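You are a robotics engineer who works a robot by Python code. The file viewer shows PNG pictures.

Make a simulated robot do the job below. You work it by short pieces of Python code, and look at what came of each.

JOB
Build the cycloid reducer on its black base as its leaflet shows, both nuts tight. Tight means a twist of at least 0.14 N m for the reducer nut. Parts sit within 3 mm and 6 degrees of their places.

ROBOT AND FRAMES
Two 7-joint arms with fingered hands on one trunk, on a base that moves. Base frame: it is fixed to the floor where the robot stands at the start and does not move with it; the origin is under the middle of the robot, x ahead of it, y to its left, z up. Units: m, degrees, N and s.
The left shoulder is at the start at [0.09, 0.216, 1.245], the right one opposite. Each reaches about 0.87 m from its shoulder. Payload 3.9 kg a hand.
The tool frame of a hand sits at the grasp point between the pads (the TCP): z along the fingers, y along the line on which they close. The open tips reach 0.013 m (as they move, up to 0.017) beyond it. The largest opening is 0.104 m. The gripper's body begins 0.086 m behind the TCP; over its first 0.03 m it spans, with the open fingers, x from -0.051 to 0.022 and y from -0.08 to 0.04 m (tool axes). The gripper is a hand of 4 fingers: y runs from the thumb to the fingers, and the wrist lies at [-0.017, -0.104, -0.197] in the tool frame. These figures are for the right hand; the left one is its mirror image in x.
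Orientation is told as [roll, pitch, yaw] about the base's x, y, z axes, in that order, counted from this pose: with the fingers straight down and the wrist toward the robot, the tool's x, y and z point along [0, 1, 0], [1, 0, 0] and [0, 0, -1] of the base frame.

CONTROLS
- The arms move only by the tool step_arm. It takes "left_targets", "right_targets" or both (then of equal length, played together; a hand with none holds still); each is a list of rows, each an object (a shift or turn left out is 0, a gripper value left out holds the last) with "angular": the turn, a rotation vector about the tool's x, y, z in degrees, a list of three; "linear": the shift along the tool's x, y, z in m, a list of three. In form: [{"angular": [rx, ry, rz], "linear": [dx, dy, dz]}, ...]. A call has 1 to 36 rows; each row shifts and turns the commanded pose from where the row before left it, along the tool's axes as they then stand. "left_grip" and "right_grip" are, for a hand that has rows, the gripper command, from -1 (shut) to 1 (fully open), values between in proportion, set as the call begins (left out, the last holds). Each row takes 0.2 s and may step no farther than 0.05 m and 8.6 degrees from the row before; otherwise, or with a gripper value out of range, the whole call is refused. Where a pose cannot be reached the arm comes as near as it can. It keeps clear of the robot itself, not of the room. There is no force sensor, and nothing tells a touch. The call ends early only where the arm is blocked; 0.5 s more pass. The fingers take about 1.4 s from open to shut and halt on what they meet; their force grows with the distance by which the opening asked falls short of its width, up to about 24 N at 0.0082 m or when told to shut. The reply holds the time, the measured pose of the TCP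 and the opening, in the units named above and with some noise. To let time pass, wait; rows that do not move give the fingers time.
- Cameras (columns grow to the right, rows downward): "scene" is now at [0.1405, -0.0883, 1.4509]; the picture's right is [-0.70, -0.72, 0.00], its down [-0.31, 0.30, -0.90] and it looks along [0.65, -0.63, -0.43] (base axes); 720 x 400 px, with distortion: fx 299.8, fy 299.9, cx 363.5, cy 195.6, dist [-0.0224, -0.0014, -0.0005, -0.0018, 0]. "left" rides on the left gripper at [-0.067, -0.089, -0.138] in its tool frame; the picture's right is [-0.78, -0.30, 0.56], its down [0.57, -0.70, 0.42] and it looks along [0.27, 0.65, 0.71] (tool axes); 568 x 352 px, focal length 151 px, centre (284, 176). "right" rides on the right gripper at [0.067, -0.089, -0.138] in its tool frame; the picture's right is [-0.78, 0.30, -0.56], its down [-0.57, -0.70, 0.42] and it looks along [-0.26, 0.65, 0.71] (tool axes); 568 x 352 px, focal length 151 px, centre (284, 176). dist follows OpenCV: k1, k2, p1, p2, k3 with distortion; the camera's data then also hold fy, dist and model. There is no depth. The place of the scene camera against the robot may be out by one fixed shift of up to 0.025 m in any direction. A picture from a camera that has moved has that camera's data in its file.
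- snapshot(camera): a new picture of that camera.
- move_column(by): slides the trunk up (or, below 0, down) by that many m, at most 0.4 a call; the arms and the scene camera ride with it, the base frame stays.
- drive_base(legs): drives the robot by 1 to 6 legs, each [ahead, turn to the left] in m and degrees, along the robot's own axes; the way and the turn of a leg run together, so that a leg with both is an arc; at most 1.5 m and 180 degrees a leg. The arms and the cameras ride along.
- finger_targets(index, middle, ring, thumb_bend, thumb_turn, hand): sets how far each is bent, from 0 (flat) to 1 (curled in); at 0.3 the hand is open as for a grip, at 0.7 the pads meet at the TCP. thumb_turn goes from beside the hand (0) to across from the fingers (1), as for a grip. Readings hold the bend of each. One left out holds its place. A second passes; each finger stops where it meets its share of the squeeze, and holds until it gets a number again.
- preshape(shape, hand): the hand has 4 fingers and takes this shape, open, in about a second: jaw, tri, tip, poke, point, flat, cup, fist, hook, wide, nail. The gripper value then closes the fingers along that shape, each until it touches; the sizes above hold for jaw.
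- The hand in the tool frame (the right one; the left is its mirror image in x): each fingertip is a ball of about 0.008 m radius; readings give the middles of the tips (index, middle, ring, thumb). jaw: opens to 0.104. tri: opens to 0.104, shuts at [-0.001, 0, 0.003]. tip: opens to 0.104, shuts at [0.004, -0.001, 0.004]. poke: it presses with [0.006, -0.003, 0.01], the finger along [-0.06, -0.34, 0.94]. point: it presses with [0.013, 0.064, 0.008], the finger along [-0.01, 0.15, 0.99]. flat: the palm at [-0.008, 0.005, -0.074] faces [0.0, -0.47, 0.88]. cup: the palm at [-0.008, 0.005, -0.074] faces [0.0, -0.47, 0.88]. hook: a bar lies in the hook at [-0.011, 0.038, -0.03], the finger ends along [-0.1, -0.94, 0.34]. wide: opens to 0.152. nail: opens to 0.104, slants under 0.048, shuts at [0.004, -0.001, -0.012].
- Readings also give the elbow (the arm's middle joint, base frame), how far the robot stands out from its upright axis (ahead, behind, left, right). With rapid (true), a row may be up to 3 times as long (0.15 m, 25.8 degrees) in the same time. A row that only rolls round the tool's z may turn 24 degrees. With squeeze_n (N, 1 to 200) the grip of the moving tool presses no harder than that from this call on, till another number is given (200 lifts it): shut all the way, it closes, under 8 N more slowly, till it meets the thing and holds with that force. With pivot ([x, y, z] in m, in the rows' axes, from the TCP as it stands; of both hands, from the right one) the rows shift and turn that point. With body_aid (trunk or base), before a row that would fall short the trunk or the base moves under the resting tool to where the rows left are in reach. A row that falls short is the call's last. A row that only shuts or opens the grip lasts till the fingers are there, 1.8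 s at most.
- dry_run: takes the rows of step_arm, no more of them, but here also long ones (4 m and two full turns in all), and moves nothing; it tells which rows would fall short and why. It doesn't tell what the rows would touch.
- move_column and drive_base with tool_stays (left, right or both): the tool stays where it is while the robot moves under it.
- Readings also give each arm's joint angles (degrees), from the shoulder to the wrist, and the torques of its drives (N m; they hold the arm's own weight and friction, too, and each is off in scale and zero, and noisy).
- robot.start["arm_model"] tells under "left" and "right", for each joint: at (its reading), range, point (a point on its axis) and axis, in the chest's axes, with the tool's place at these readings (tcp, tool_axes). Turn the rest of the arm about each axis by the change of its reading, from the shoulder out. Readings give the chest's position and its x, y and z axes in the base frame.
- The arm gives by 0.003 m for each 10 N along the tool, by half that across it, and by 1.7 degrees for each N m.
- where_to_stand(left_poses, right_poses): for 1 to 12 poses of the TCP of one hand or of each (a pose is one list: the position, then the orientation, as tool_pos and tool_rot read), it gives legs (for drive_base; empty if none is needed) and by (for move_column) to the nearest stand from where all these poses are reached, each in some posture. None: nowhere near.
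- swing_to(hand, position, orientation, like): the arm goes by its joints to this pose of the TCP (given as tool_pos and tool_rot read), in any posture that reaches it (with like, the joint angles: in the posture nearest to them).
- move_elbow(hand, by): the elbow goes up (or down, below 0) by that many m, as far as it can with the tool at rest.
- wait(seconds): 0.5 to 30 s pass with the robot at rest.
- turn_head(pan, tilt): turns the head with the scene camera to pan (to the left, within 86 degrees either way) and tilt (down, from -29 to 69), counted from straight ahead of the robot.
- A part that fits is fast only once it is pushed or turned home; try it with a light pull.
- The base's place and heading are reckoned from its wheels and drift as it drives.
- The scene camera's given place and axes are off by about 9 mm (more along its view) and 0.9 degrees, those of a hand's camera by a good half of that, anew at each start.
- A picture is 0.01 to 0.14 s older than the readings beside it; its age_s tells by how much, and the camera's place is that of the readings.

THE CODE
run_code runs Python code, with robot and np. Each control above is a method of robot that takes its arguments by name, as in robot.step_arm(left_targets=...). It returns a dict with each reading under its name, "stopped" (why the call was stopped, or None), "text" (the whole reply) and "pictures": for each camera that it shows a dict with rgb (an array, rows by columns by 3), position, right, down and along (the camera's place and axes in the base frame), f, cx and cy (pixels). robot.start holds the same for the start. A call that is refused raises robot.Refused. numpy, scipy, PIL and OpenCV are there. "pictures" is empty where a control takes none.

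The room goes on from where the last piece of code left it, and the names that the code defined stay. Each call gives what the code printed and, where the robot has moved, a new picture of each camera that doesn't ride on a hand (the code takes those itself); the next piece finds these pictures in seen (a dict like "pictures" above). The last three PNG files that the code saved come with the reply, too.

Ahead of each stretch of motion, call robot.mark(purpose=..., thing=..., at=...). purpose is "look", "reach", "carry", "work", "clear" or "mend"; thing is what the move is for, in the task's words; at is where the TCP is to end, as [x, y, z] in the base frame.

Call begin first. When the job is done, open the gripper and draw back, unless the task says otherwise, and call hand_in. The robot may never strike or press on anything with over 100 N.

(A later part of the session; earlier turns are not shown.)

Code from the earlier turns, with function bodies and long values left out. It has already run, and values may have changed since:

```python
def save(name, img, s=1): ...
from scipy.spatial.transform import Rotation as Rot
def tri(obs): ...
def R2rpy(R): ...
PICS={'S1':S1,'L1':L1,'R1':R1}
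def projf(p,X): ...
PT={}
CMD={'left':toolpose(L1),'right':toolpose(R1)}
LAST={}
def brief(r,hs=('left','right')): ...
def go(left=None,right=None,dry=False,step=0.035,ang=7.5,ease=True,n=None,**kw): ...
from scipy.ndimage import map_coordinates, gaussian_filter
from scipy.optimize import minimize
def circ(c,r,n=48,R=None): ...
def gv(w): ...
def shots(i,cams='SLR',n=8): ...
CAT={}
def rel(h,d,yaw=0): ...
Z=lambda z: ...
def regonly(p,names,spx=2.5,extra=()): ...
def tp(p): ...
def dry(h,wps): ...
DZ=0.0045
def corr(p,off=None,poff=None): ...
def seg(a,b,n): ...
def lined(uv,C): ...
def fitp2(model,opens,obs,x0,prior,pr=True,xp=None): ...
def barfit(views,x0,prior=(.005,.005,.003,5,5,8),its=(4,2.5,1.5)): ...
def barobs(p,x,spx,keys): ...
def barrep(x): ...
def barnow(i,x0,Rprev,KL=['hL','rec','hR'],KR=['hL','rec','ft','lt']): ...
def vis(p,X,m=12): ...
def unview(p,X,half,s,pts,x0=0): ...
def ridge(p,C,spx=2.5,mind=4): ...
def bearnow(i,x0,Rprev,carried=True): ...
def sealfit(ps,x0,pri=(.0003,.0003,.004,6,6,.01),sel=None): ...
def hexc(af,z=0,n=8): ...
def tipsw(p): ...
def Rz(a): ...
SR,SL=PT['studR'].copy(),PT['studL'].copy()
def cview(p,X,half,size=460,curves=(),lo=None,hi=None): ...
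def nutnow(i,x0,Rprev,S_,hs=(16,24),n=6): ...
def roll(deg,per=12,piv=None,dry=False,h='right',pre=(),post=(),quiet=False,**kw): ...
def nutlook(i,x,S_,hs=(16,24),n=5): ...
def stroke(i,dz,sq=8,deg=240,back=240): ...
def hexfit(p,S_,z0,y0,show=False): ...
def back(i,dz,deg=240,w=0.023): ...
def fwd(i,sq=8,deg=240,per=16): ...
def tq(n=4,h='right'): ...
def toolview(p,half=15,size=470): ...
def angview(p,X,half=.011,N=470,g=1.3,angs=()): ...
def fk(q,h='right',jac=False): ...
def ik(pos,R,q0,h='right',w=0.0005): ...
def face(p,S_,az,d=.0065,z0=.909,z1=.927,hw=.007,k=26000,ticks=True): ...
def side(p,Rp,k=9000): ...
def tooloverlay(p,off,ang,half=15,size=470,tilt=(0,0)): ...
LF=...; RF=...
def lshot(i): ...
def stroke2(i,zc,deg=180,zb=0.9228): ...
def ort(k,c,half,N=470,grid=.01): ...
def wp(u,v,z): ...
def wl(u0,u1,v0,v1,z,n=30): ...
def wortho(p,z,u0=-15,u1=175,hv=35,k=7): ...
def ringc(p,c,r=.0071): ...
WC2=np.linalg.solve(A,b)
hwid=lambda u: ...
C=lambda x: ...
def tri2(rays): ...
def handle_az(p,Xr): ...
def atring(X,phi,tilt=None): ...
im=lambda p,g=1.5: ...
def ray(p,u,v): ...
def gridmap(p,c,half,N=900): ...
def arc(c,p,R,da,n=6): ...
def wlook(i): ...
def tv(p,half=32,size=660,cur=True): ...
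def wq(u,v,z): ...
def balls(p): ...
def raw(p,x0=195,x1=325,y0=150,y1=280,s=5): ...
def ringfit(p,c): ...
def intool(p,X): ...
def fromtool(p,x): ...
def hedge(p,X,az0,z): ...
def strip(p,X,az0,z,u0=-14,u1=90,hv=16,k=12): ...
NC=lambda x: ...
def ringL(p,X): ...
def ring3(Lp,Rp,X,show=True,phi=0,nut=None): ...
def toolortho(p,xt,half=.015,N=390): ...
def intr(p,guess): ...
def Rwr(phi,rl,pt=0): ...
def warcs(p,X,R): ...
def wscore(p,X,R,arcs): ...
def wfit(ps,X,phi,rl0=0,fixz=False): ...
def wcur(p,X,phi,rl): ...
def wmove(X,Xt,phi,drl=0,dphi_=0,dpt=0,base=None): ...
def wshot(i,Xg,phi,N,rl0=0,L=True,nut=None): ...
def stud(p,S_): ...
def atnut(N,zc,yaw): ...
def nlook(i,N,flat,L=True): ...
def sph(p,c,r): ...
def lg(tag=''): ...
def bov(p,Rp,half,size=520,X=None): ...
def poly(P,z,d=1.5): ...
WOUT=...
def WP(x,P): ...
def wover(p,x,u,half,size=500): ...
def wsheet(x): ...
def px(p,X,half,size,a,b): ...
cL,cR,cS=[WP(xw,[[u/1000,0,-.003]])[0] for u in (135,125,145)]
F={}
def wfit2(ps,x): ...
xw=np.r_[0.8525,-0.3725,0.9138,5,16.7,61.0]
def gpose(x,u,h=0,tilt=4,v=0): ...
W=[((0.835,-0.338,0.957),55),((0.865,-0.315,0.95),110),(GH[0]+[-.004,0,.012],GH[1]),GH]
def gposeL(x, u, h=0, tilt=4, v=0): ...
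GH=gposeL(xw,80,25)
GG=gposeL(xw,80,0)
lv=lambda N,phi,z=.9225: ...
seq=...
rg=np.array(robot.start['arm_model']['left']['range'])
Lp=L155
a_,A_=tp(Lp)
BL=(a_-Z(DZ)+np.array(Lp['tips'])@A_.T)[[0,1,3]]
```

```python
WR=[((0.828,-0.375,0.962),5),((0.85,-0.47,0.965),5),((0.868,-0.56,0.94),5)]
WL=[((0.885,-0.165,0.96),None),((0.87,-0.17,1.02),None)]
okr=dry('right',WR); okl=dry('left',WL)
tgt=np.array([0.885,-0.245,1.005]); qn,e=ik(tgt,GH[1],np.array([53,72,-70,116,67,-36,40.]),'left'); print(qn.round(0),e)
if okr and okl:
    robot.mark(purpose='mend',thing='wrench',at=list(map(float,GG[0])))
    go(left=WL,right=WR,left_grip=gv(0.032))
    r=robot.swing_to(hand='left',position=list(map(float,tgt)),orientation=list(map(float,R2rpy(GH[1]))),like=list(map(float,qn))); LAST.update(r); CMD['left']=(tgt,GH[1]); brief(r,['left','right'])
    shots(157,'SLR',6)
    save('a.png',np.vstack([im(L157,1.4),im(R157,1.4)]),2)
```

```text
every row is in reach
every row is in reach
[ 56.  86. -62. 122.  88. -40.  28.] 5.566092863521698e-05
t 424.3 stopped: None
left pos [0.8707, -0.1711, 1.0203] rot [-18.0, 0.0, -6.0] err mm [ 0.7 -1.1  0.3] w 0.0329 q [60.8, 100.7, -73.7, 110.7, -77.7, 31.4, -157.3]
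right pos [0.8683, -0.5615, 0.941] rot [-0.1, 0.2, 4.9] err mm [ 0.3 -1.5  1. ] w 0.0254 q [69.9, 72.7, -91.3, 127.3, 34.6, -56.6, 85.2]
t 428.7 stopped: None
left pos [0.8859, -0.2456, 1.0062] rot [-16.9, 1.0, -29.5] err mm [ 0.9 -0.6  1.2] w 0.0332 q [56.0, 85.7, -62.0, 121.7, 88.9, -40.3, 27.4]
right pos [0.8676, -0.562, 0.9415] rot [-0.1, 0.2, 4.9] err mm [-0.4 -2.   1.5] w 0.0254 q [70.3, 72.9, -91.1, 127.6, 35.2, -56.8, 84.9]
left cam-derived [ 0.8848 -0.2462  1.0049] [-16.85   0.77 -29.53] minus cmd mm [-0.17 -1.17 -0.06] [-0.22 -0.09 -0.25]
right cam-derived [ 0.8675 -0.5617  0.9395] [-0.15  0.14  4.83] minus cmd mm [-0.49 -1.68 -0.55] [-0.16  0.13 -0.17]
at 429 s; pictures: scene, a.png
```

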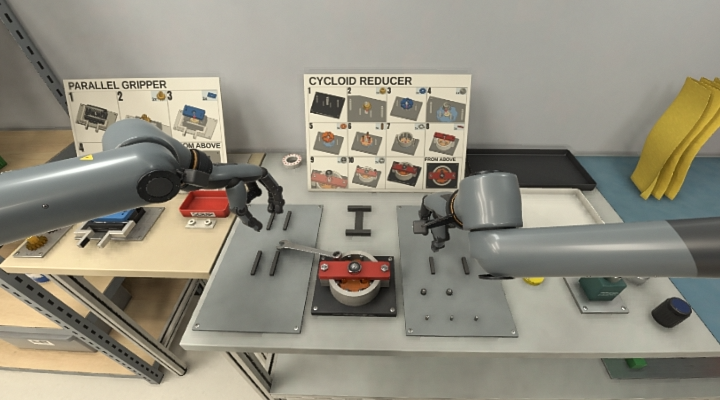

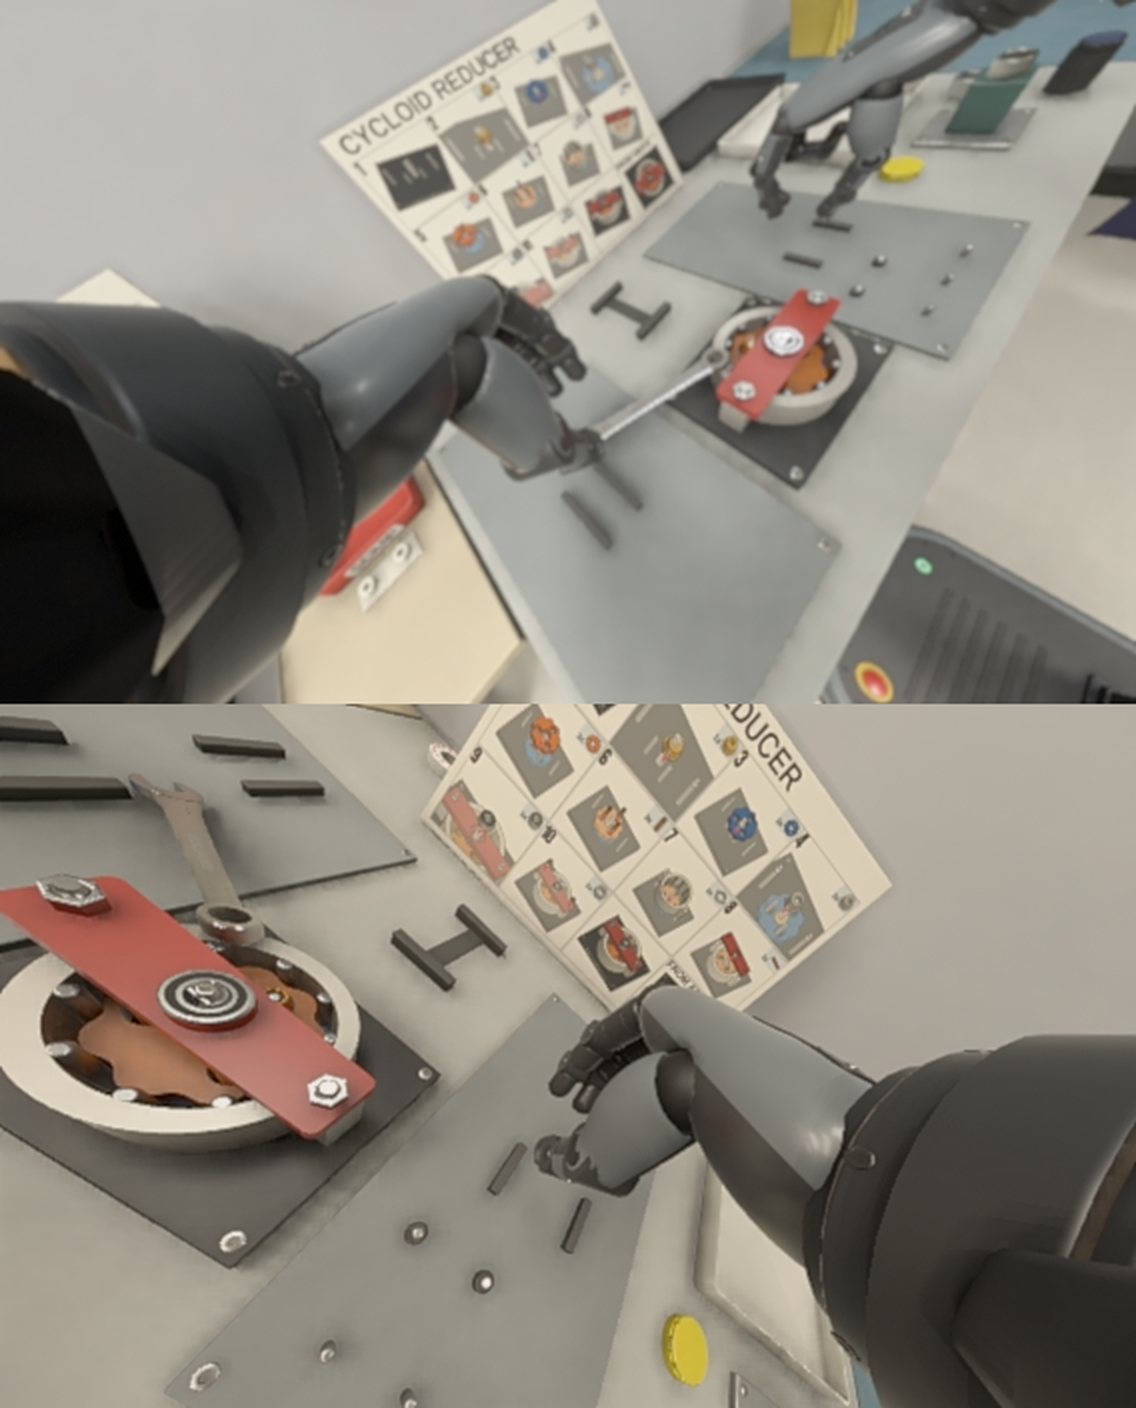

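```python
print({k:np.round(v,4).tolist() for k,v in PT.items()})
regonly(L157,RF); regonly(R157,['bsBR','bsFR','mRFL','mLBR','mRBL'] if 'mLBR' in PT else RF)
def sheet3(i,x):
    Lp,Rp,Sp=[PICS[c+str(i)] for c in 'LRS']
    save('a.png',np.vstack([np.hstack([wover(Rp,x,10,28),wover(Rp,x,75,28),wover(Rp,x,140,28)]),np.hstack([wover(Lp,x,10,18),wover(Lp,x,75,24),wover(Sp,x,80,42)])]))
sheet3(157,xw)
```

```text
{'barL': [0.8537, -0.5468, 0.8779], 'barR': [0.8454, -0.6599, 0.878], 'bear': [0.7839, -0.653, 0.8746], 'blue': [0.8779, -0.2143, 0.8783], 'bsBL': [0.8804, -0.3375, 0.8684], 'bsBR': [0.8699, -0.4811, 0.8684], 'bsFL': [0.7669, -0.3294, 0.8685], 'bsFR': [0.7563, -0.4732, 0.8685], 'bush1': [0.7392, -0.5349, 0.8951], 'bush2': [0.736, -0.5801, 0.895], 'bush3': [0.7327, -0.6245, 0.8951], 'cLBR': [1.0532, -0.3265, 0.859], 'cRBL': [1.0396, -0.5177, 0.859], 'cRBR': [1.0259, -0.7162, 0.859], 'cRFL': [0.713, -0.4939, 0.859], 'cRFR': [0.6989, -0.6915, 0.859], 'cbBL': [0.8888, -0.3308, 0.8673], 'cbBR': [0.8774, -0.4889, 0.8674], 'cbFL': [0.7611, -0.323, 0.8673], 'cbFR': [0.7491, -0.4799, 0.8674], 'mLBL': [1.0608, -0.135, 0.8608], 'mLBR': [1.0465, -0.3188, 0.8608], 'mLFL': [0.7478, -0.1128, 0.8608], 'mLFR': [0.734, -0.2958, 0.8607], 'mRBL': [1.032, -0.524, 0.8608], 'mRBR': [1.0178, -0.7083, 0.8608], 'mRFL': [0.7191, -0.5015, 0.8608], 'mRFR': [0.7061, -0.6849, 0.8608], 'nut1': [0.786, -0.6254, 0.8663], 'nut2': [0.7387, -0.6563, 0.8662], 'orange': [1.0078, -0.2298, 0.878], 'peg1': [0.792, -0.5387, 0.8691], 'peg2': [0.7883, -0.5885, 0.8694], 'pinB': [0.8411, -0.4068, 0.9013], 'pinL': [0.8087, -0.3851, 0.9015], 'pinR': [0.8059, -0.4239, 0.9014], 'ringL': [0.959, -0.5485, 0.896], 'ringR': [0.9505, -0.6621, 0.896], 'shaft': [0.8215, -0.4048, 0.9238], 'studL': [0.8229, -0.3486, 0.9228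], 'studR': [0.8146, -0.4626, 0.9228], 'wr': [0.9168, -0.4118, 0.8751], 'lfBL': [1.1113, -0.284, 0.8597], 'lfBR': [1.0818, -0.7019, 0.8597], 'lfTL': [1.2614, -0.2947, 1.1189], 'lfTR': [1.2305, -0.7132, 1.1188], 'blue0': [0.8989, -0.2063, 0.8784], 'blue1': [0.8744, -0.2365, 0.8783], 'blue2': [0.8605, -0.2001, 0.8783], 'orange0': [1.0273, -0.2408, 0.878], 'orange1': [1.0074, -0.2074, 0.8781], 'orange2': [0.9884, -0.2414, 0.8781], 'lp00': [1.221, -0.3508, 1.0572], 'lp01': [1.2133, -0.4508, 1.057], 'lp02': [1.2057, -0.551, 1.0572], 'lp03': [1.1982, -0.6513, 1.0572], 'lp10': [1.4973, -0.315, 0.788], 'lp11': [1.1699, -0.4477, 0.9823], 'lp12': [1.1625, -0.5478, 0.9825], 'lp13': [1.155, -0.648, 0.9827], 'lp20': [1.1328, -0.3446, 0.904], 'lp21': [1.125, -0.4448, 0.9046], 'ringL2': [0.9748, -0.5234, 0.896], 'ringR2': [0.9668, -0.637, 0.8965]}
L157 4 rms 0.47 [-0.44  0.27 -0.17] []
Traceback (most recent call last):
  File "code236", line 3, in <module>
    regonly(L157,RF); regonly(R157,['bsBR','bsFR','mRFL','mLBR','mRBL'] if 'mLBR' in PT else RF)
                      ~~~~~~~^^^^^^^^^^^^^^^^^^^^^^^^^^^^^^^^^^^^^^^^^^^^^^^^^^^^^^^^^^^^^^^^^^^
  File "code31", line 6, in regonly
    T=auto(p,names,spx); os_=[o for o in OBS if o[0]==p['name']]; ps=np.array([.0006]*3+[.0012]*3)
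  File "code21", line 16, in auto
    r,pol,ch,sg=CAT[n]; X=PT[n]; dep=np.dot(X-q['position'],q['along'])
                ~~~^^^
KeyError: 'mLBR'
at 429 s; pictures: none, as the robot has not moved
```

```python
print({k:CAT[k] for k in RF})
for k in ('mLBR','mRBL'): CAT[k]=CAT['mLFR']
RF2=RF+['mLBR','mRBL']
regonly(R157,['bsBR','bsFR','mRFL','mLBR','mRBL'])
def sheet3(i,x):
    Lp,Rp,Sp=[PICS[c+str(i)] for c in 'LRS']
    save('a.png',np.vstack([np.hstack([wover(Rp,x,10,28),wover(Rp,x,75,28),wover(Rp,x,140,28)]),np.hstack([wover(Lp,x,10,18),wover(Lp,x,75,24),wover(Sp,x,80,42)])]))
sheet3(157,xw)
xa=hexfit(R157,SL,.92,-21); xb=hexfit(R157,SR,.92,20); xc=hexfit(L157,SL,.92,-21); xd=hexfit(L157,SR,.92,20)
save('b.png',np.hstack([cview(R157,SL,24,600,NC(np.r_[SL[:2],.92,0,0,-21])+[circ(SL,.0032)]),cview(R157,SR,16,600,NC(np.r_[SR[:2],.92,0,0,20])+[circ(SR,.0032)])]))
```

```text
{'bsBL': (0.004, 1, None, 0.5), 'bsBR': (0.004, 1, None, 0.5), 'bsFL': (0.004, 1, None, 0.5), 'bsFR': (0.004, 1, None, 0.5), 'mLFR': (0.004, 1, None, 0.5), 'mLFL': (0.004, 1, None, 0.5), 'mRFL': (0.004, 1, None, 0.5), 'mRFR': (0.004, 1, None, 0.5)}
R157 3 rms 0.11 [ 0.38  0.07 -0.1 ] []
R157 top 919.19 flats -20.1 dx -0.33 score 72
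R157 top 919.91 flats 20.4 dx -0.27 score 135
L157 top 921.31 flats -19.0 dx -0.47 score 68
L157 top 919.81 flats 28.1 dx -0.32 score 40
at 429 s; pictures: a.png, b.png
```

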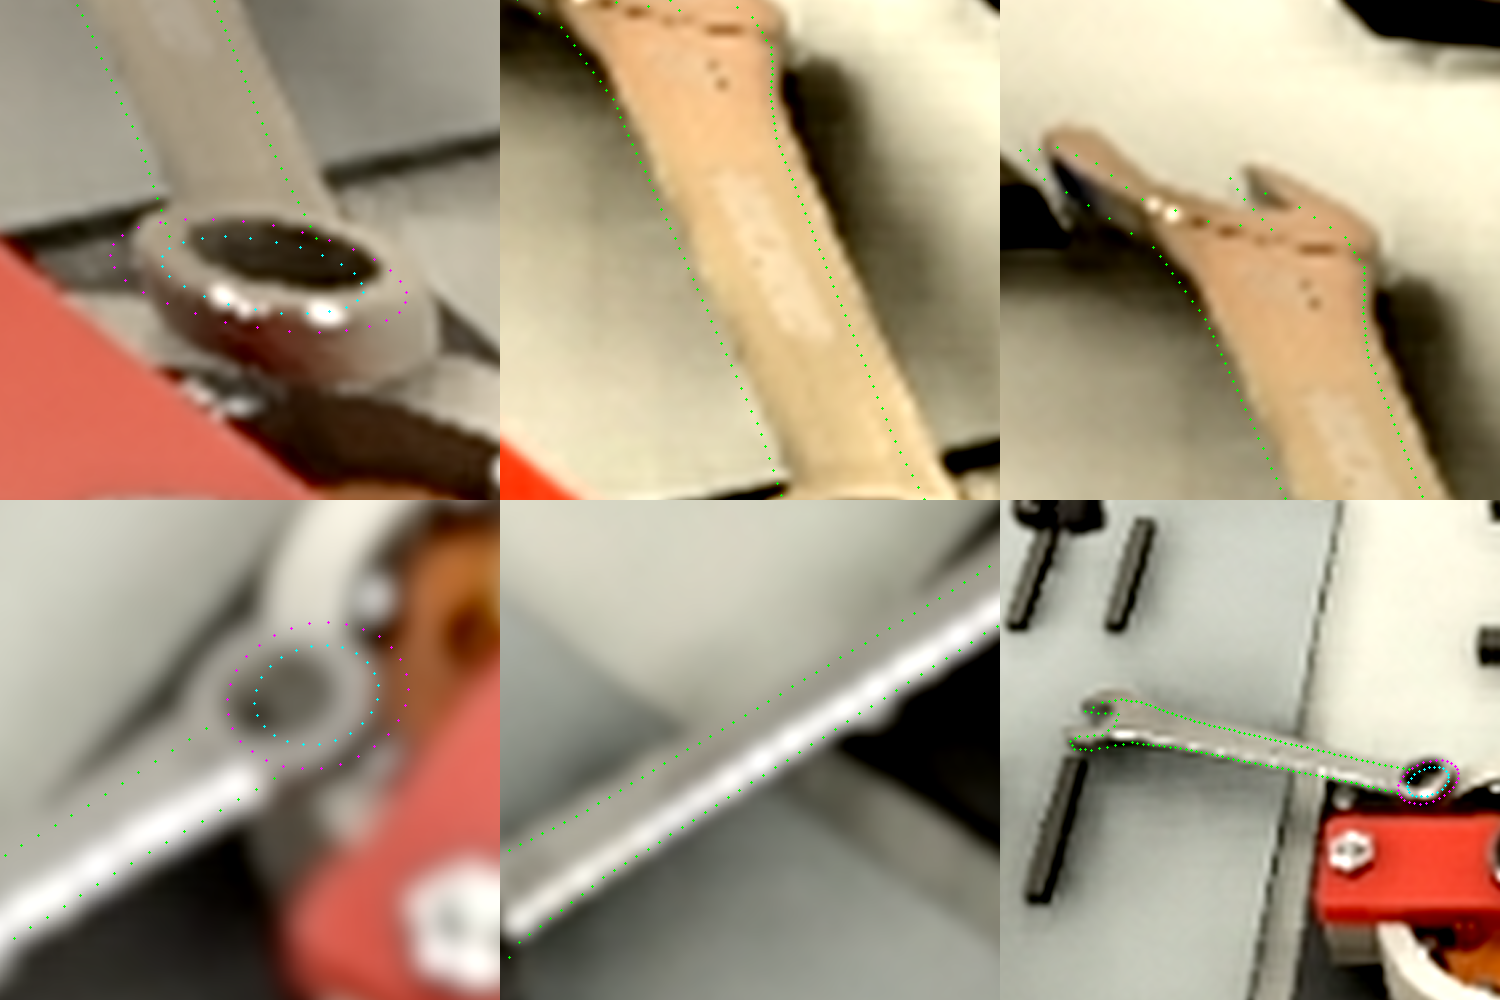

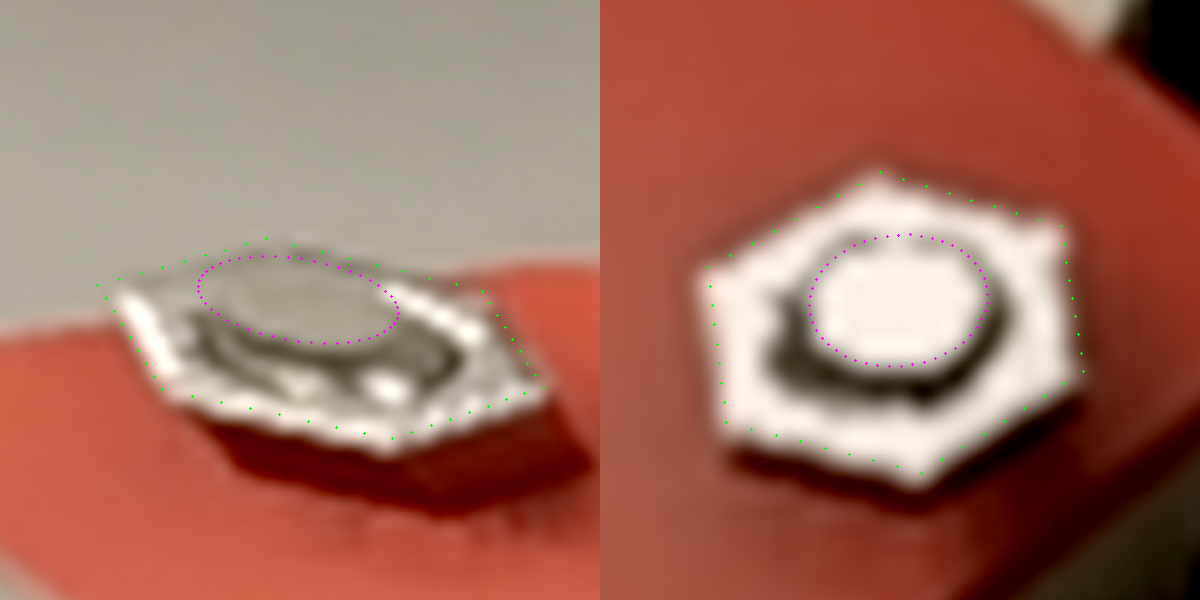

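```python
def escore(p,P,T):
    q=corr(p); I=p.setdefault('sq',np.sqrt(np.clip(p['f32'],0,255))); uv=projf(q,P); t=projf(q,P+1e-4*T)-uv; n=np.c_[-t[:,1],t[:,0]]/np.linalg.norm(t,axis=1)[:,None]
    a,b=uv+.6*n,uv-.6*n; g=np.sqrt(sum((map_coordinates(I[...,c],[a[:,1],a[:,0]],order=1,mode='nearest')-map_coordinates(I[...,c],[b[:,1],b[:,0]],order=1,mode='nearest'))**2 for c in range(3)))
    return np.sqrt(g+.3).sum()
UU=np.arange(14,128,3.); HW=np.interp(UU,[10,30,60,110,130],[5.9,5.6,6.1,7.0,9.0])
def hsil(p,x,umin=0,umax=200):
    # silhouette lines of a rounded box section
    R=Rwr(x[5],x[3],x[4]); o=R.T@(corr(p)['position']-x[:3]); d=o[1:]-[0,-.0045]; d/=np.linalg.norm(d); n=np.array([d[1],-d[0]]); out=[]; m=(UU>=umin)&(UU<=umax)
    for s in (1,-1):
        nn=s*n; rr=1.0; v=np.sign(nn[0])*(HW[m]-rr)+rr*nn[0]; w=-4.5+np.sign(nn[1])*(2.2-rr)+rr*nn[1]
        out.append(np.c_[UU[m],v,np.full(m.sum(),w)]/1000)
    return np.vstack(out)
def wfull(ps,x0,free=(0,1,2,3,4,5),rng={},prior=None):
    S=[(p,warcs(p,x0[:3],Rwr(x0[5],x0[3],x0[4])),hsil(p,x0,*rng.get(p['cam'],(0,200)))) for p in ps]; sc=np.array([1e-3]*3+[2,.4,.4]); free=list(free)
    def X(v): x=x0.copy(); x[free]+=v*sc[free]; return x
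    def f(v):
        x=X(v); R=Rwr(x[5],x[3],x[4]); return -sum((wscore(p,x[:3],R,a)+1.0*escore(p,x[:3]+h@R.T,np.tile(R[:,0],(len(h),1))))*(.5 if p['cam']=='scene' else 1) for p,a,h in S)+(prior(x) if prior else 0)
    n=len(free); best=None; v=np.zeros(n)
    for st in (1.0,.5):
        s=minimize(f,v,method='Nelder-Mead',options={'initial_simplex':np.r_[[v],v+st*np.eye(n)],'xatol':.02,'fatol':.01,'maxiter':1500}); v=s.x
    return X(v),-s.fun
def wov2(p,x,u,half,size=500): 
    R=Rwr(x[5],x[3],x[4]); return cview(p,WP(x,[[u/1000,0,-.003]])[0],half,size,[WP(x,hsil(p,x)),np.vstack([x[:3]+(D*r+[0,0,z])@R.T for D,r,z in warcs(p,x[:3],R)]),WP(x,WOUT[0][(WOUT[0][:,0]>.132)]+[0,0,.0008])])
x0=xw+np.r_[.0015,-.0005,0,0,0,0]
for ps in ([R157,L157],[R157,L157,S157]):
    x1,s=wfull(ps,x0); print((x1[:3]*1000).round(2),x1[3:].round(2),round(s),'grip',(WP(x1,[[.08,0,-.0045]])[0]*1000).round(2),'tip bottom z',WP(x1,[[.163,-.002,-.0075],[.156,.014,-.0075]])[:,2].round(4))
save('a.png',np.vstack([np.hstack([wov2(R157,x1,10,28),wov2(R157,x1,75,28),wov2(R157,x1,140,28)]),np.hstack([wov2(L157,x1,10,18),wov2(L157,x1,75,24),wov2(S157,x1,80,42)])]))
```

```text
[ 856.32 -370.52  913.44] [ 4.43 16.19 61.44] 586 grip [ 892.15 -303.97  886.83] tip bottom z [0.8607 0.8638]
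[ 856.27 -370.37  913.38] [ 7.77 15.94 61.22] 756 grip [ 892.18 -303.73  887.12] tip bottom z [0.8612 0.8652]
at 429 s; pictures: a.png
```

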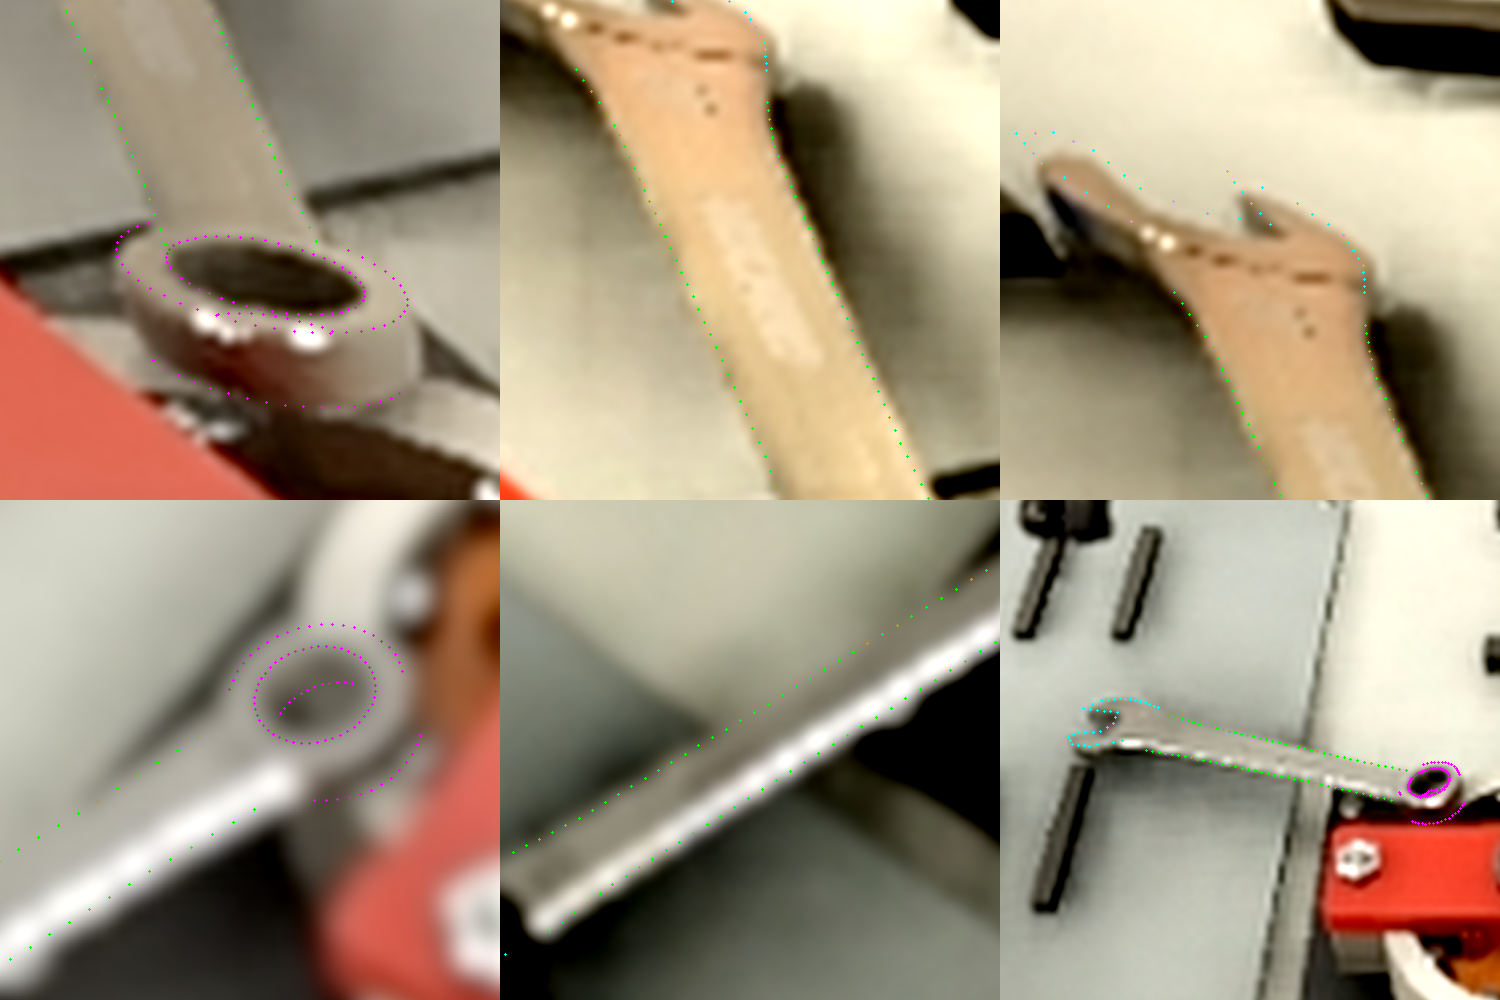

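```python
xw=np.r_[.8563,-.3705,.9134,4,16.6,61.4]
GH=gposeL(xw,79,14); GG=gposeL(xw,79,0)
W=[(gposeL(xw,79,60)[0]+[-.008,0.002,0],GH[1]),GH]
if dry('left',W+[GG]): go(left=W,step=0.022)
RR=['bsBR','bsFR','mRFL','mLBR','mRBL']
def lgl(tag=''):
    r=LAST; print(tag,'t',r['time'],'err',((np.array(r['left_tool_pos'])-CMD['left'][0])*1000).round(1),'w',r['left_width'],'tips',(np.array(r['left_fingertips'])[[0,1,3]]*1000).round(1).tolist(),'bend',r['left_bend'],'tq',r['left_joint torques'],'q',r['left_joint angles'])
def inw(x,P): return ((np.array(P)-x[:3])@Rwr(x[5],x[3],x[4])+[0,0,.0045])*1000
def both(i,cams='SLR'):
    ps=shots(i,cams,8); regonly(PICS['L%d'%i],RF); regonly(PICS['R%d'%i],RR); return ps
lgl('hover'); both(158)
x1,s=wfull([R158,L158],xw,rng={'left':(14,70),'right':(14,200)}); print((x1[:3]*1000).round(2),x1[3:].round(2))
print(inw(xw,balls(L158)).round(1))
def bw(p,Lp,x,u,half,size=750): return cview(p,WP(x,[[u/1000,0,-.003]])[0],half,size,[WP(x,hsil(p,x)),circ([0,0,0],.0104)@Rwr(x[5],x[3],x[4]).T+x[:3]]+[sph(p,b,.0068) for b in balls(Lp)])
save('a.png',np.hstack([bw(R158,L158,xw,79,58),bw(L158,L158,xw,45,50)]))
```

```text
every row is in reach
t 430.4 stopped: None
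left pos [0.8941, -0.3013, 0.9093] rot [-16.4, 0.1, -28.7] err mm [0.1 0.1 1. ] w 0.0332 q [49.5, 70.2, -68.5, 115.1, 63.3, -35.3, 41.3]
hover t 430.4 err [0.1 0.1 1. ] w 0.0332 tips [[-9.0, 24.4, 4.4], [11.3, 23.8, 3.8], [0.1, -25.8, 2.7]] bend [0.58, 0.58, 0.95, 0.57, 1.0] tq [11.0, 6.32, 10.63, 3.17, -0.65, 1.08, -0.05] q [49.5, 70.2, -68.5, 115.1, 63.3, -35.3, 41.3]
left cam-derived [ 0.8944 -0.3003  0.9083] [-16.39   0.07 -28.62] minus cmd mm [ 0.41  1.05 -0.01] [ 0.22 -0.04 -0.02]
right cam-derived [ 0.8674 -0.5616  0.9394] [-0.15  0.15  4.84] minus cmd mm [-0.59 -1.57 -0.56] [-0.16  0.13 -0.16]
L158 4 rms 1.17 [-0.54  0.28 -0.29] [('bsBL', [2.3, 2.3])]
R158 3 rms 0.1 [ 0.39  0.17 -0.09] []
[ 856.56 -370.04  912.87] [ 6.04 16.14 61.3 ]
[[ 70.3 -22.9  14.9]
 [ 90.6 -22.2  15.6]
 [ 79.4  27.3  13.3]]
at 430 s; pictures: scene, a.png
```

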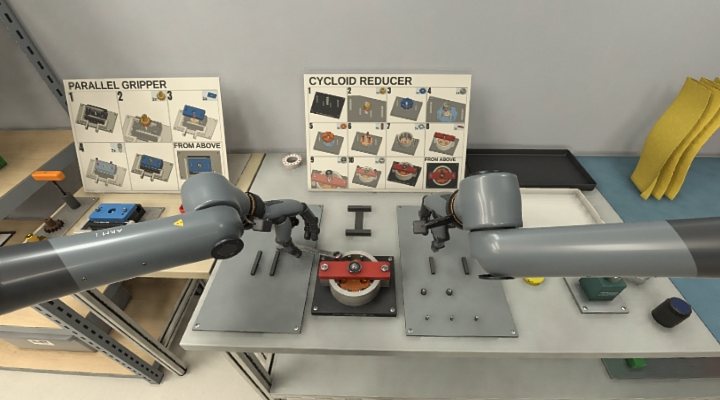

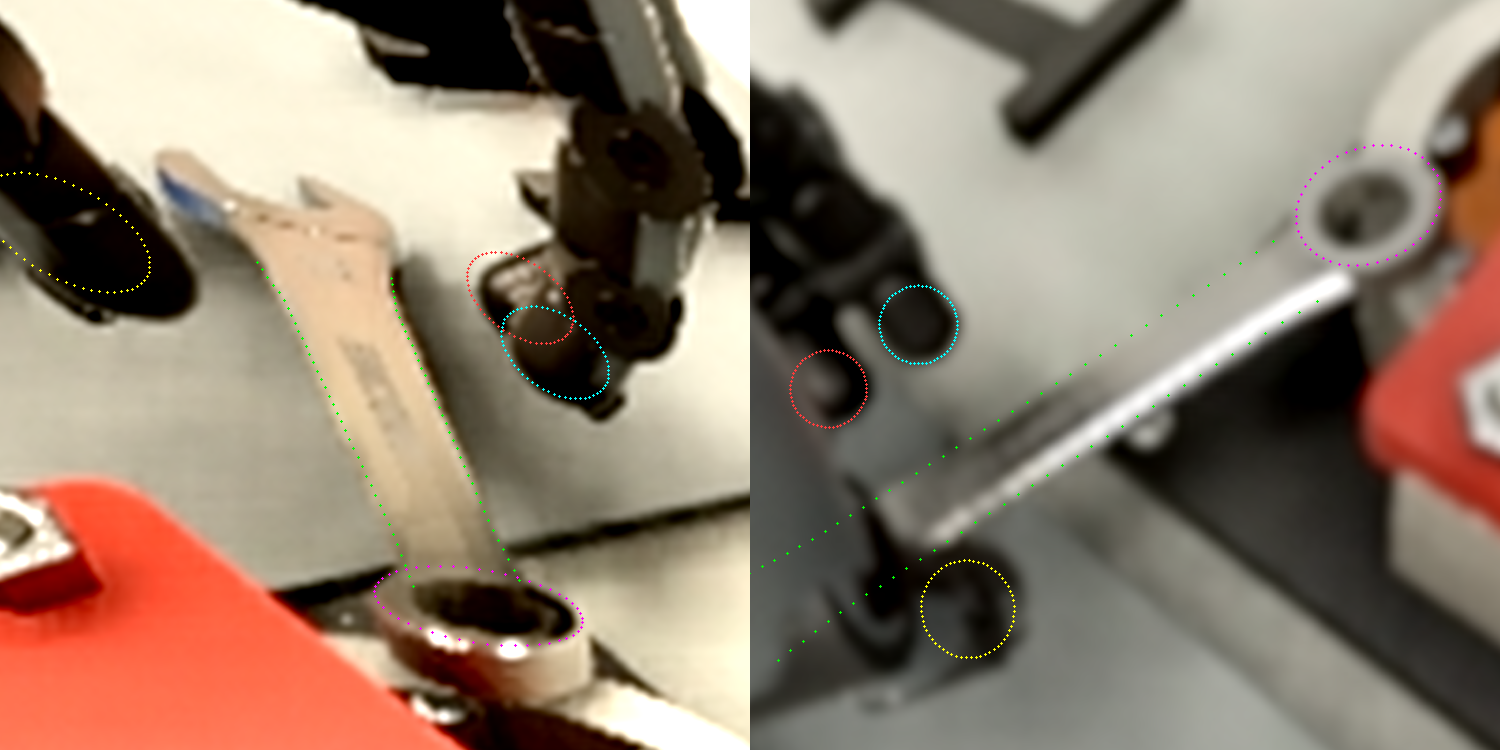

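```python
B=balls(L158); Rw_=Rwr(xw[5],xw[3],xw[4])
def fitball(c0,r0,views,fixr=False):
    # views: (picture, direction in the picture of the free side (deg, 0=right, 90=down), half span)
    S=[]
    for p,a0,hs in views:
        q=corr(p); P=sph(p,c0,r0); d=projf(q,P)-projf(q,c0); a=np.degrees(np.arctan2(d[:,1],d[:,0])); S.append((p,np.abs((a-a0+180)%360-180)<hs))
    def f(v):
        t=0
        for p,m in S:
            c=c0+v[:3]/1000; P=sph(p,c,r0+v[3]/1000*(not fixr)); T=np.roll(P,-1,0)-np.roll(P,1,0); T/=np.linalg.norm(T,axis=1)[:,None]; t+=escore(p,P[m],T[m])
        return -t+.02*(v**2).sum()
    b=min((minimize(f,v,method='Nelder-Mead',options={'initial_simplex':np.r_[[v],v+np.eye(4)*.8]}) for v in (np.zeros(4),np.r_[Rw_@[0,-1.5,-1.5],.5],np.r_[Rw_@[0,0,-1],0])),key=lambda s:s.fun)
    return c0+b.x[:3]/1000,r0+b.x[3]/1000*(not fixr)
ct,rt=fitball(B[2],.0075,[(R158,-5,65),(L158,-20,60)]); print('thumb',(inw(xw,ct)-inw(xw,B[2])).round(2),rt)
ci,ri=fitball(B[0],.0066,[(R158,140,55),(L158,40,85)]); print('index',(inw(xw,ci)-inw(xw,B[0])).round(2),ri)
cm,rm=fitball(B[1],.0066,[(R158,200,55),(L158,15,60)]); print('middle',(inw(xw,cm)-inw(xw,B[1])).round(2),rm)
T=[]
for p,h in ((R158,22),(L158,13),(S158,9)):
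    T.append(np.vstack([cview(p,c,h,500,[sph(p,ct,rt),sph(p,ci,ri),sph(p,cm,rm)]) for c in (ct,(ci+cm)/2)]))
save('a.png',np.hstack(T))
```

```text
thumb [ 0.45 -1.97 -1.71] 0.00871065775494901
index [-0.19 -0.46 -1.62] 0.006116899536472571
middle [ 0.35 -1.62 -1.28] 0.007185119263421108
at 430 s; pictures: a.png
```

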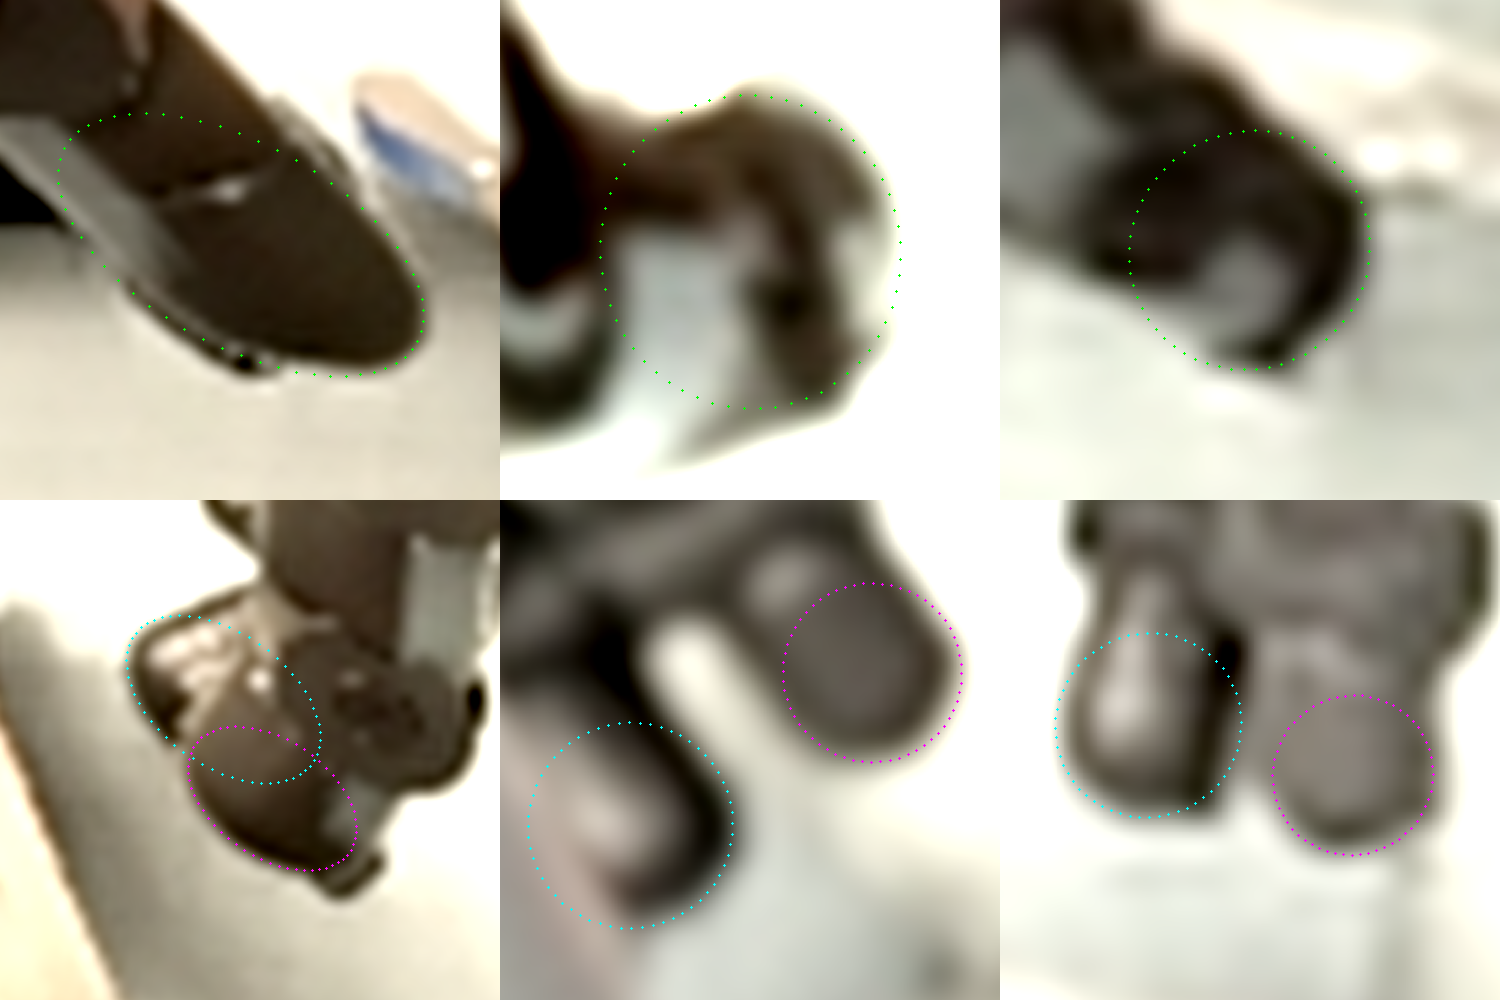

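```python
BO=np.diag([1,-1,-1.])@np.array([.0002,-.0013,-.0015])   # real ball centre minus reading, left tool frame
def ballsL(p):
    a_,A_=tp(p); t=np.array(p['tips'])+BO; return (a_-Z(DZ)+t@A_.T)[[0,1,3]]
RAD=[.0065,.0066,.0085]
go(left=[rel('left',Rw_@[0,0,-.0122])],step=0.005,squeeze_n=6); lgl('down')
both(159)
def bw(p,Lp,x,u,half,size=750): return cview(p,WP(x,[[u/1000,0,-.003]])[0],half,size,[WP(x,hsil(p,x)),circ([0,0,0],.0104)@Rwr(x[5],x[3],x[4]).T+x[:3]]+[sph(p,b,r) for b,r in zip(ballsL(Lp),RAD)])
print(inw(xw,ballsL(L159)).round(1))
B=ballsL(L159)
ct,rt=fitball(B[2],.0085,[(R159,-5,65),(L159,-20,60)],True); ci,ri=fitball(B[0],.0065,[(R159,140,55),(L159,40,85)],True); cm,rm=fitball(B[1],.0066,[(R159,200,55),(L159,15,60)],True)
print(inw(xw,[ci,cm,ct]).round(1))
save('a.png',np.hstack([bw(R159,L159,xw,79,58),bw(L159,L159,xw,45,50)]))
```

```text
t 431.6 stopped: None
left pos [0.8922, -0.3031, 0.8972] rot [-16.4, 0.2, -28.7] err mm [0.6 0.9 0.5] w 0.0332 q [48.4, 69.1, -68.9, 114.6, 61.0, -34.8, 42.3]
down t 431.6 err [0.6 0.9 0.5] w 0.0332 tips [[-9.0, 24.4, 4.4], [11.3, 23.8, 3.8], [0.1, -25.8, 2.7]] bend [0.58, 0.58, 0.95, 0.57, 1.0] tq [11.09, 6.5, 10.59, 3.07, -0.73, 1.21, -0.21] q [48.4, 69.1, -68.9, 114.6, 61.0, -34.8, 42.3]
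left cam-derived [ 0.8914 -0.3041  0.8965] [-16.34   0.1  -28.57] minus cmd mm [-0.15 -0.07 -0.16] [ 0.28 -0.04  0.03]
right cam-derived [ 0.8674 -0.5617  0.9394] [-0.14  0.14  4.84] minus cmd mm [-0.58 -1.67 -0.55] [-0.16  0.13 -0.16]
L159 3 rms 0.72 [0.02 0.41 0.42] [('bsBL', [-1.1, -1.2])]
R159 3 rms 0.11 [ 0.35  0.15 -0.12] []
[[ 69.6 -24.8   1.7]
 [ 89.9 -24.2   2.4]
 [ 78.6  25.4   0. ]]
[[ 69.2 -24.    2.1]
 [ 88.8 -23.2   3.6]
 [ 78.5  24.9   0.4]]
at 432 s; pictures: scene, a.png
```

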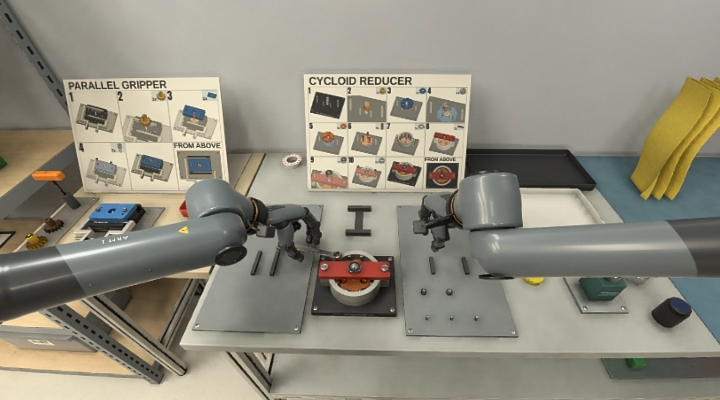

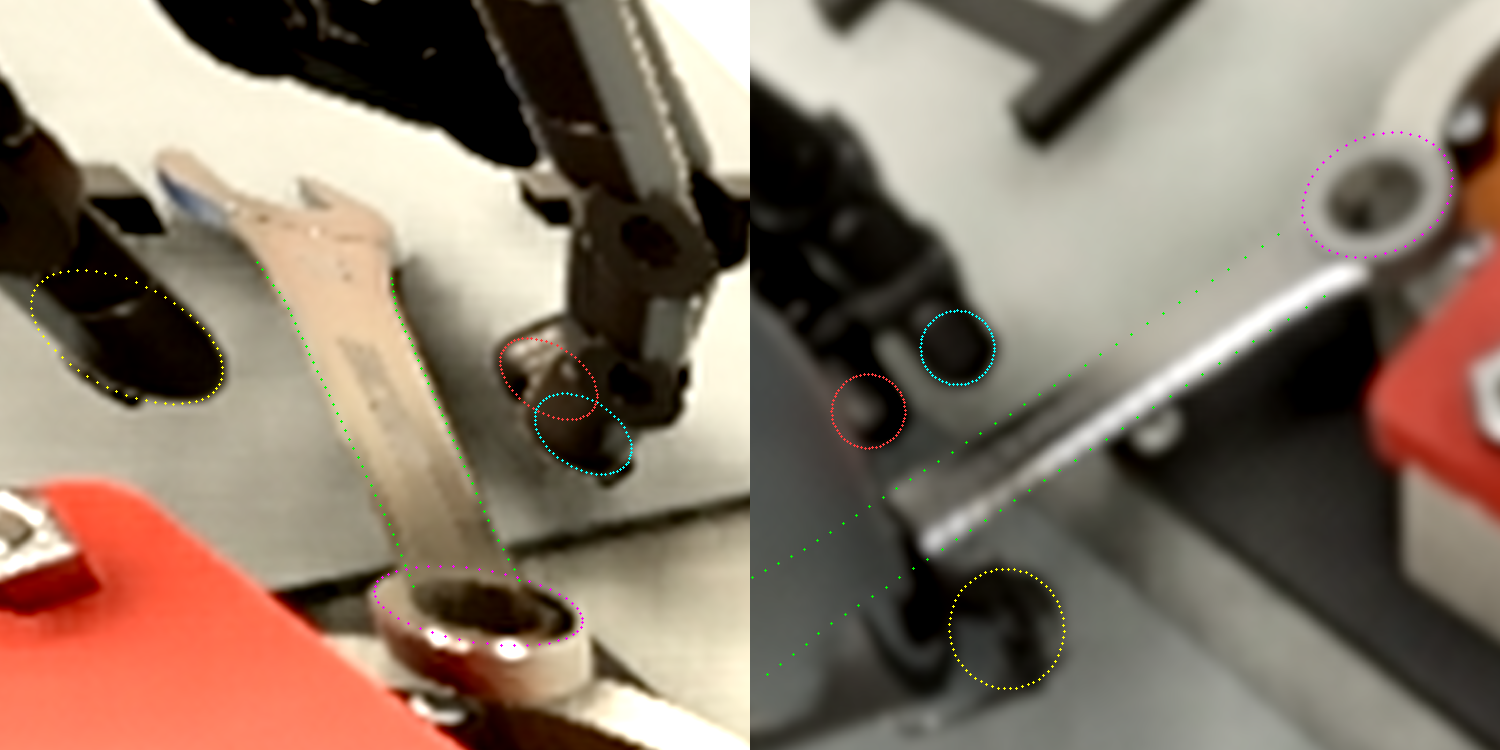

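```python
go(left=[rel('left',Rw_@[0,0,-.0009])],n=1,quiet=True,squeeze_n=7)
r=robot.finger_targets(index=0.675,middle=0.675,thumb_bend=0.672,hand='left'); LAST.update(r); lgl('closed'); print(r['stopped'],r['left_shape'])
both(160)
x1,s=wfull([R160,L160],xw,rng={'left':(14,60),'right':(14,200)}); print((x1[:3]*1000).round(2),x1[3:].round(2))
print(inw(x1,ballsL(L160)).round(1))
save('a.png',np.hstack([bw(R160,L160,x1,79,58),bw(L160,L160,x1,45,50)]))
```

```text
closed t 433.4 err [0.8 0.2 0.7] w 0.0162 tips [[-7.8, 18.5, 4.8], [11.1, 17.6, 4.8], [-2.4, -12.8, 3.6]] bend [0.62, 0.62, 0.95, 0.67, 1.0] tq [11.71, 6.89, 10.47, 3.08, -0.67, 1.12, -0.08] q [48.3, 69.0, -69.0, 114.4, 60.9, -34.7, 42.2]
None fingers
left cam-derived [ 0.8917 -0.3033  0.896 ] [-16.35   0.15 -28.63] minus cmd mm [0.26 0.86 0.21] [ 0.29  0.01 -0.04]
right cam-derived [ 0.8674 -0.5617  0.9394] [-0.15  0.14  4.84] minus cmd mm [-0.58 -1.67 -0.55] [-0.16  0.13 -0.16]
L160 3 rms 0.13 [0.   0.21 0.03] []
R160 3 rms 0.09 [ 0.34  0.19 -0.12] []
[ 861.33 -372.53  912.07] [ 9.58 15.76 63.04]
[[ 70.1 -15.8   1.4]
 [ 89.1 -15.5   1.2]
 [ 76.4  15.1  -2.3]]
at 433 s; pictures: scene, a.png
```

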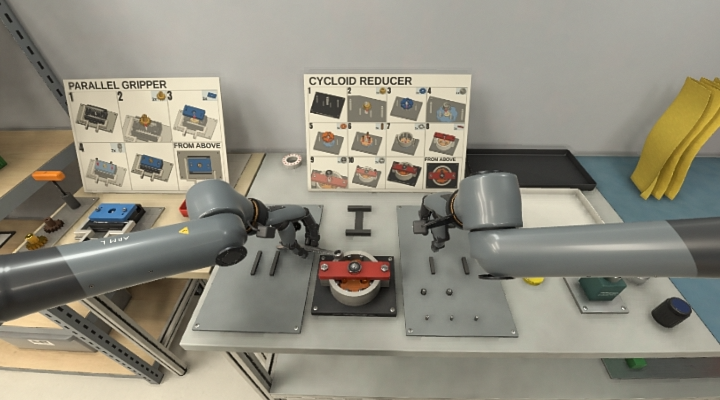

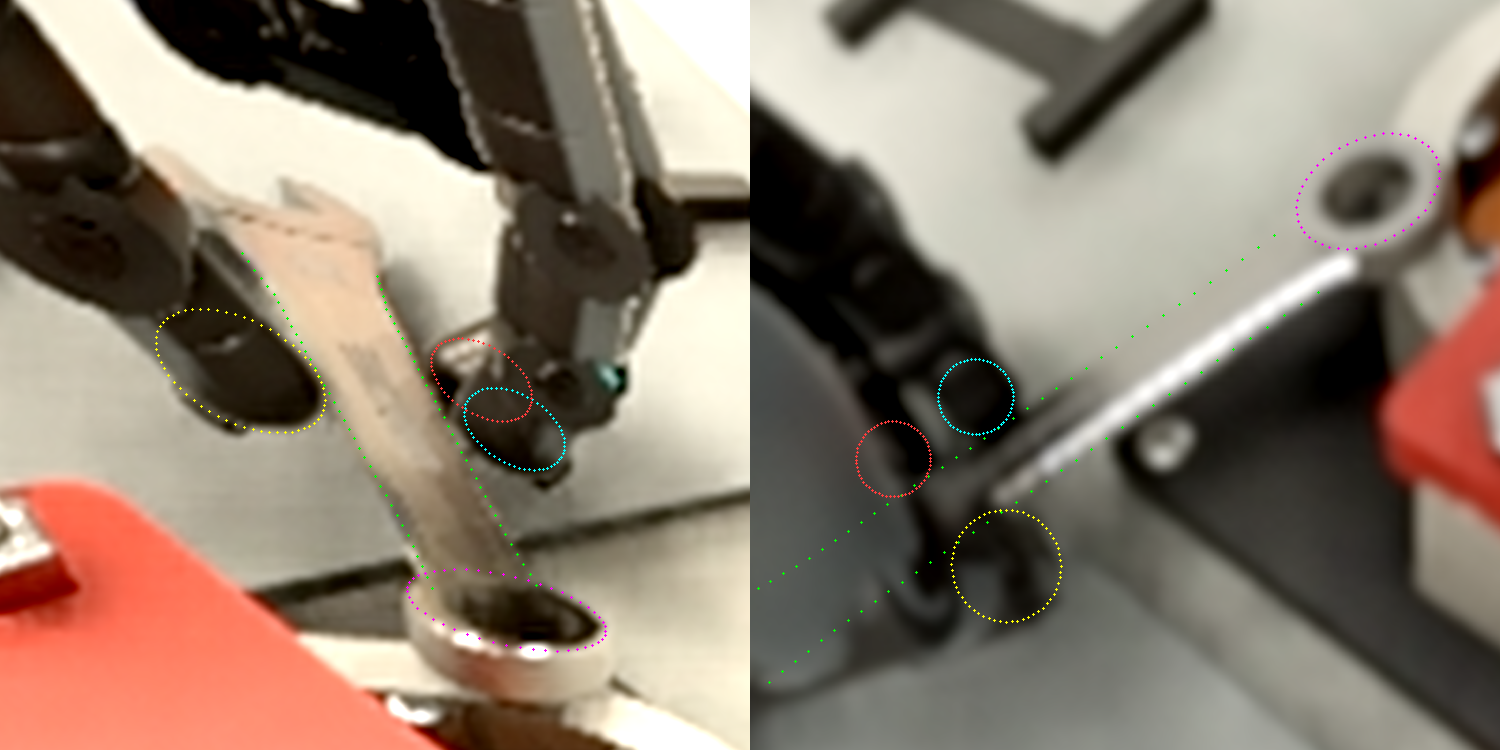

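```python
r=robot.wait(seconds=1.0); LAST.update(r); lgl('wait')
both(161)
x2,s=wfull([R161,L161],x1,rng={'left':(14,60),'right':(14,200)}); print((x2[:3]*1000).round(2),x2[3:].round(2))
print(inw(x2,ballsL(L161)).round(1))
save('a.png',np.hstack([bw(R161,L161,x2,79,58),bw(L161,L161,x2,45,50)]))
```

```text
wait t 434.4 err [ 0.  -0.6 -0.5] w 0.0129 tips [[-8.7, 11.9, 3.9], [10.9, 12.0, 4.5], [-1.5, -15.6, 4.8]] bend [0.67, 0.67, 0.95, 0.67, 1.0] tq [10.94, 6.54, 9.49, 3.39, -0.63, 0.85, -0.13] q [48.2, 69.1, -68.9, 114.5, 60.8, -34.7, 42.3]
left cam-derived [ 0.8911 -0.3034  0.8959] [-16.36   0.15 -28.65] minus cmd mm [-0.25  0.81  0.11] [ 0.28  0.01 -0.05]
right cam-derived [ 0.8675 -0.5618  0.9393] [-0.14  0.15  4.83] minus cmd mm [-0.51 -1.77 -0.67] [-0.15  0.14 -0.17]
L161 3 rms 0.71 [0.06 0.19 0.35] [('bsBL', [-1.1, -1.3])]
R161 3 rms 0.09 [ 0.36  0.15 -0.12] []
[ 856.59 -370.32  912.63] [16.76 15.6  61.89]
[[ 69.6 -13.    3. ]
 [ 89.2 -13.5   2.3]
 [ 77.1  13.   -5.7]]
at 434 s; pictures: scene, a.png
```

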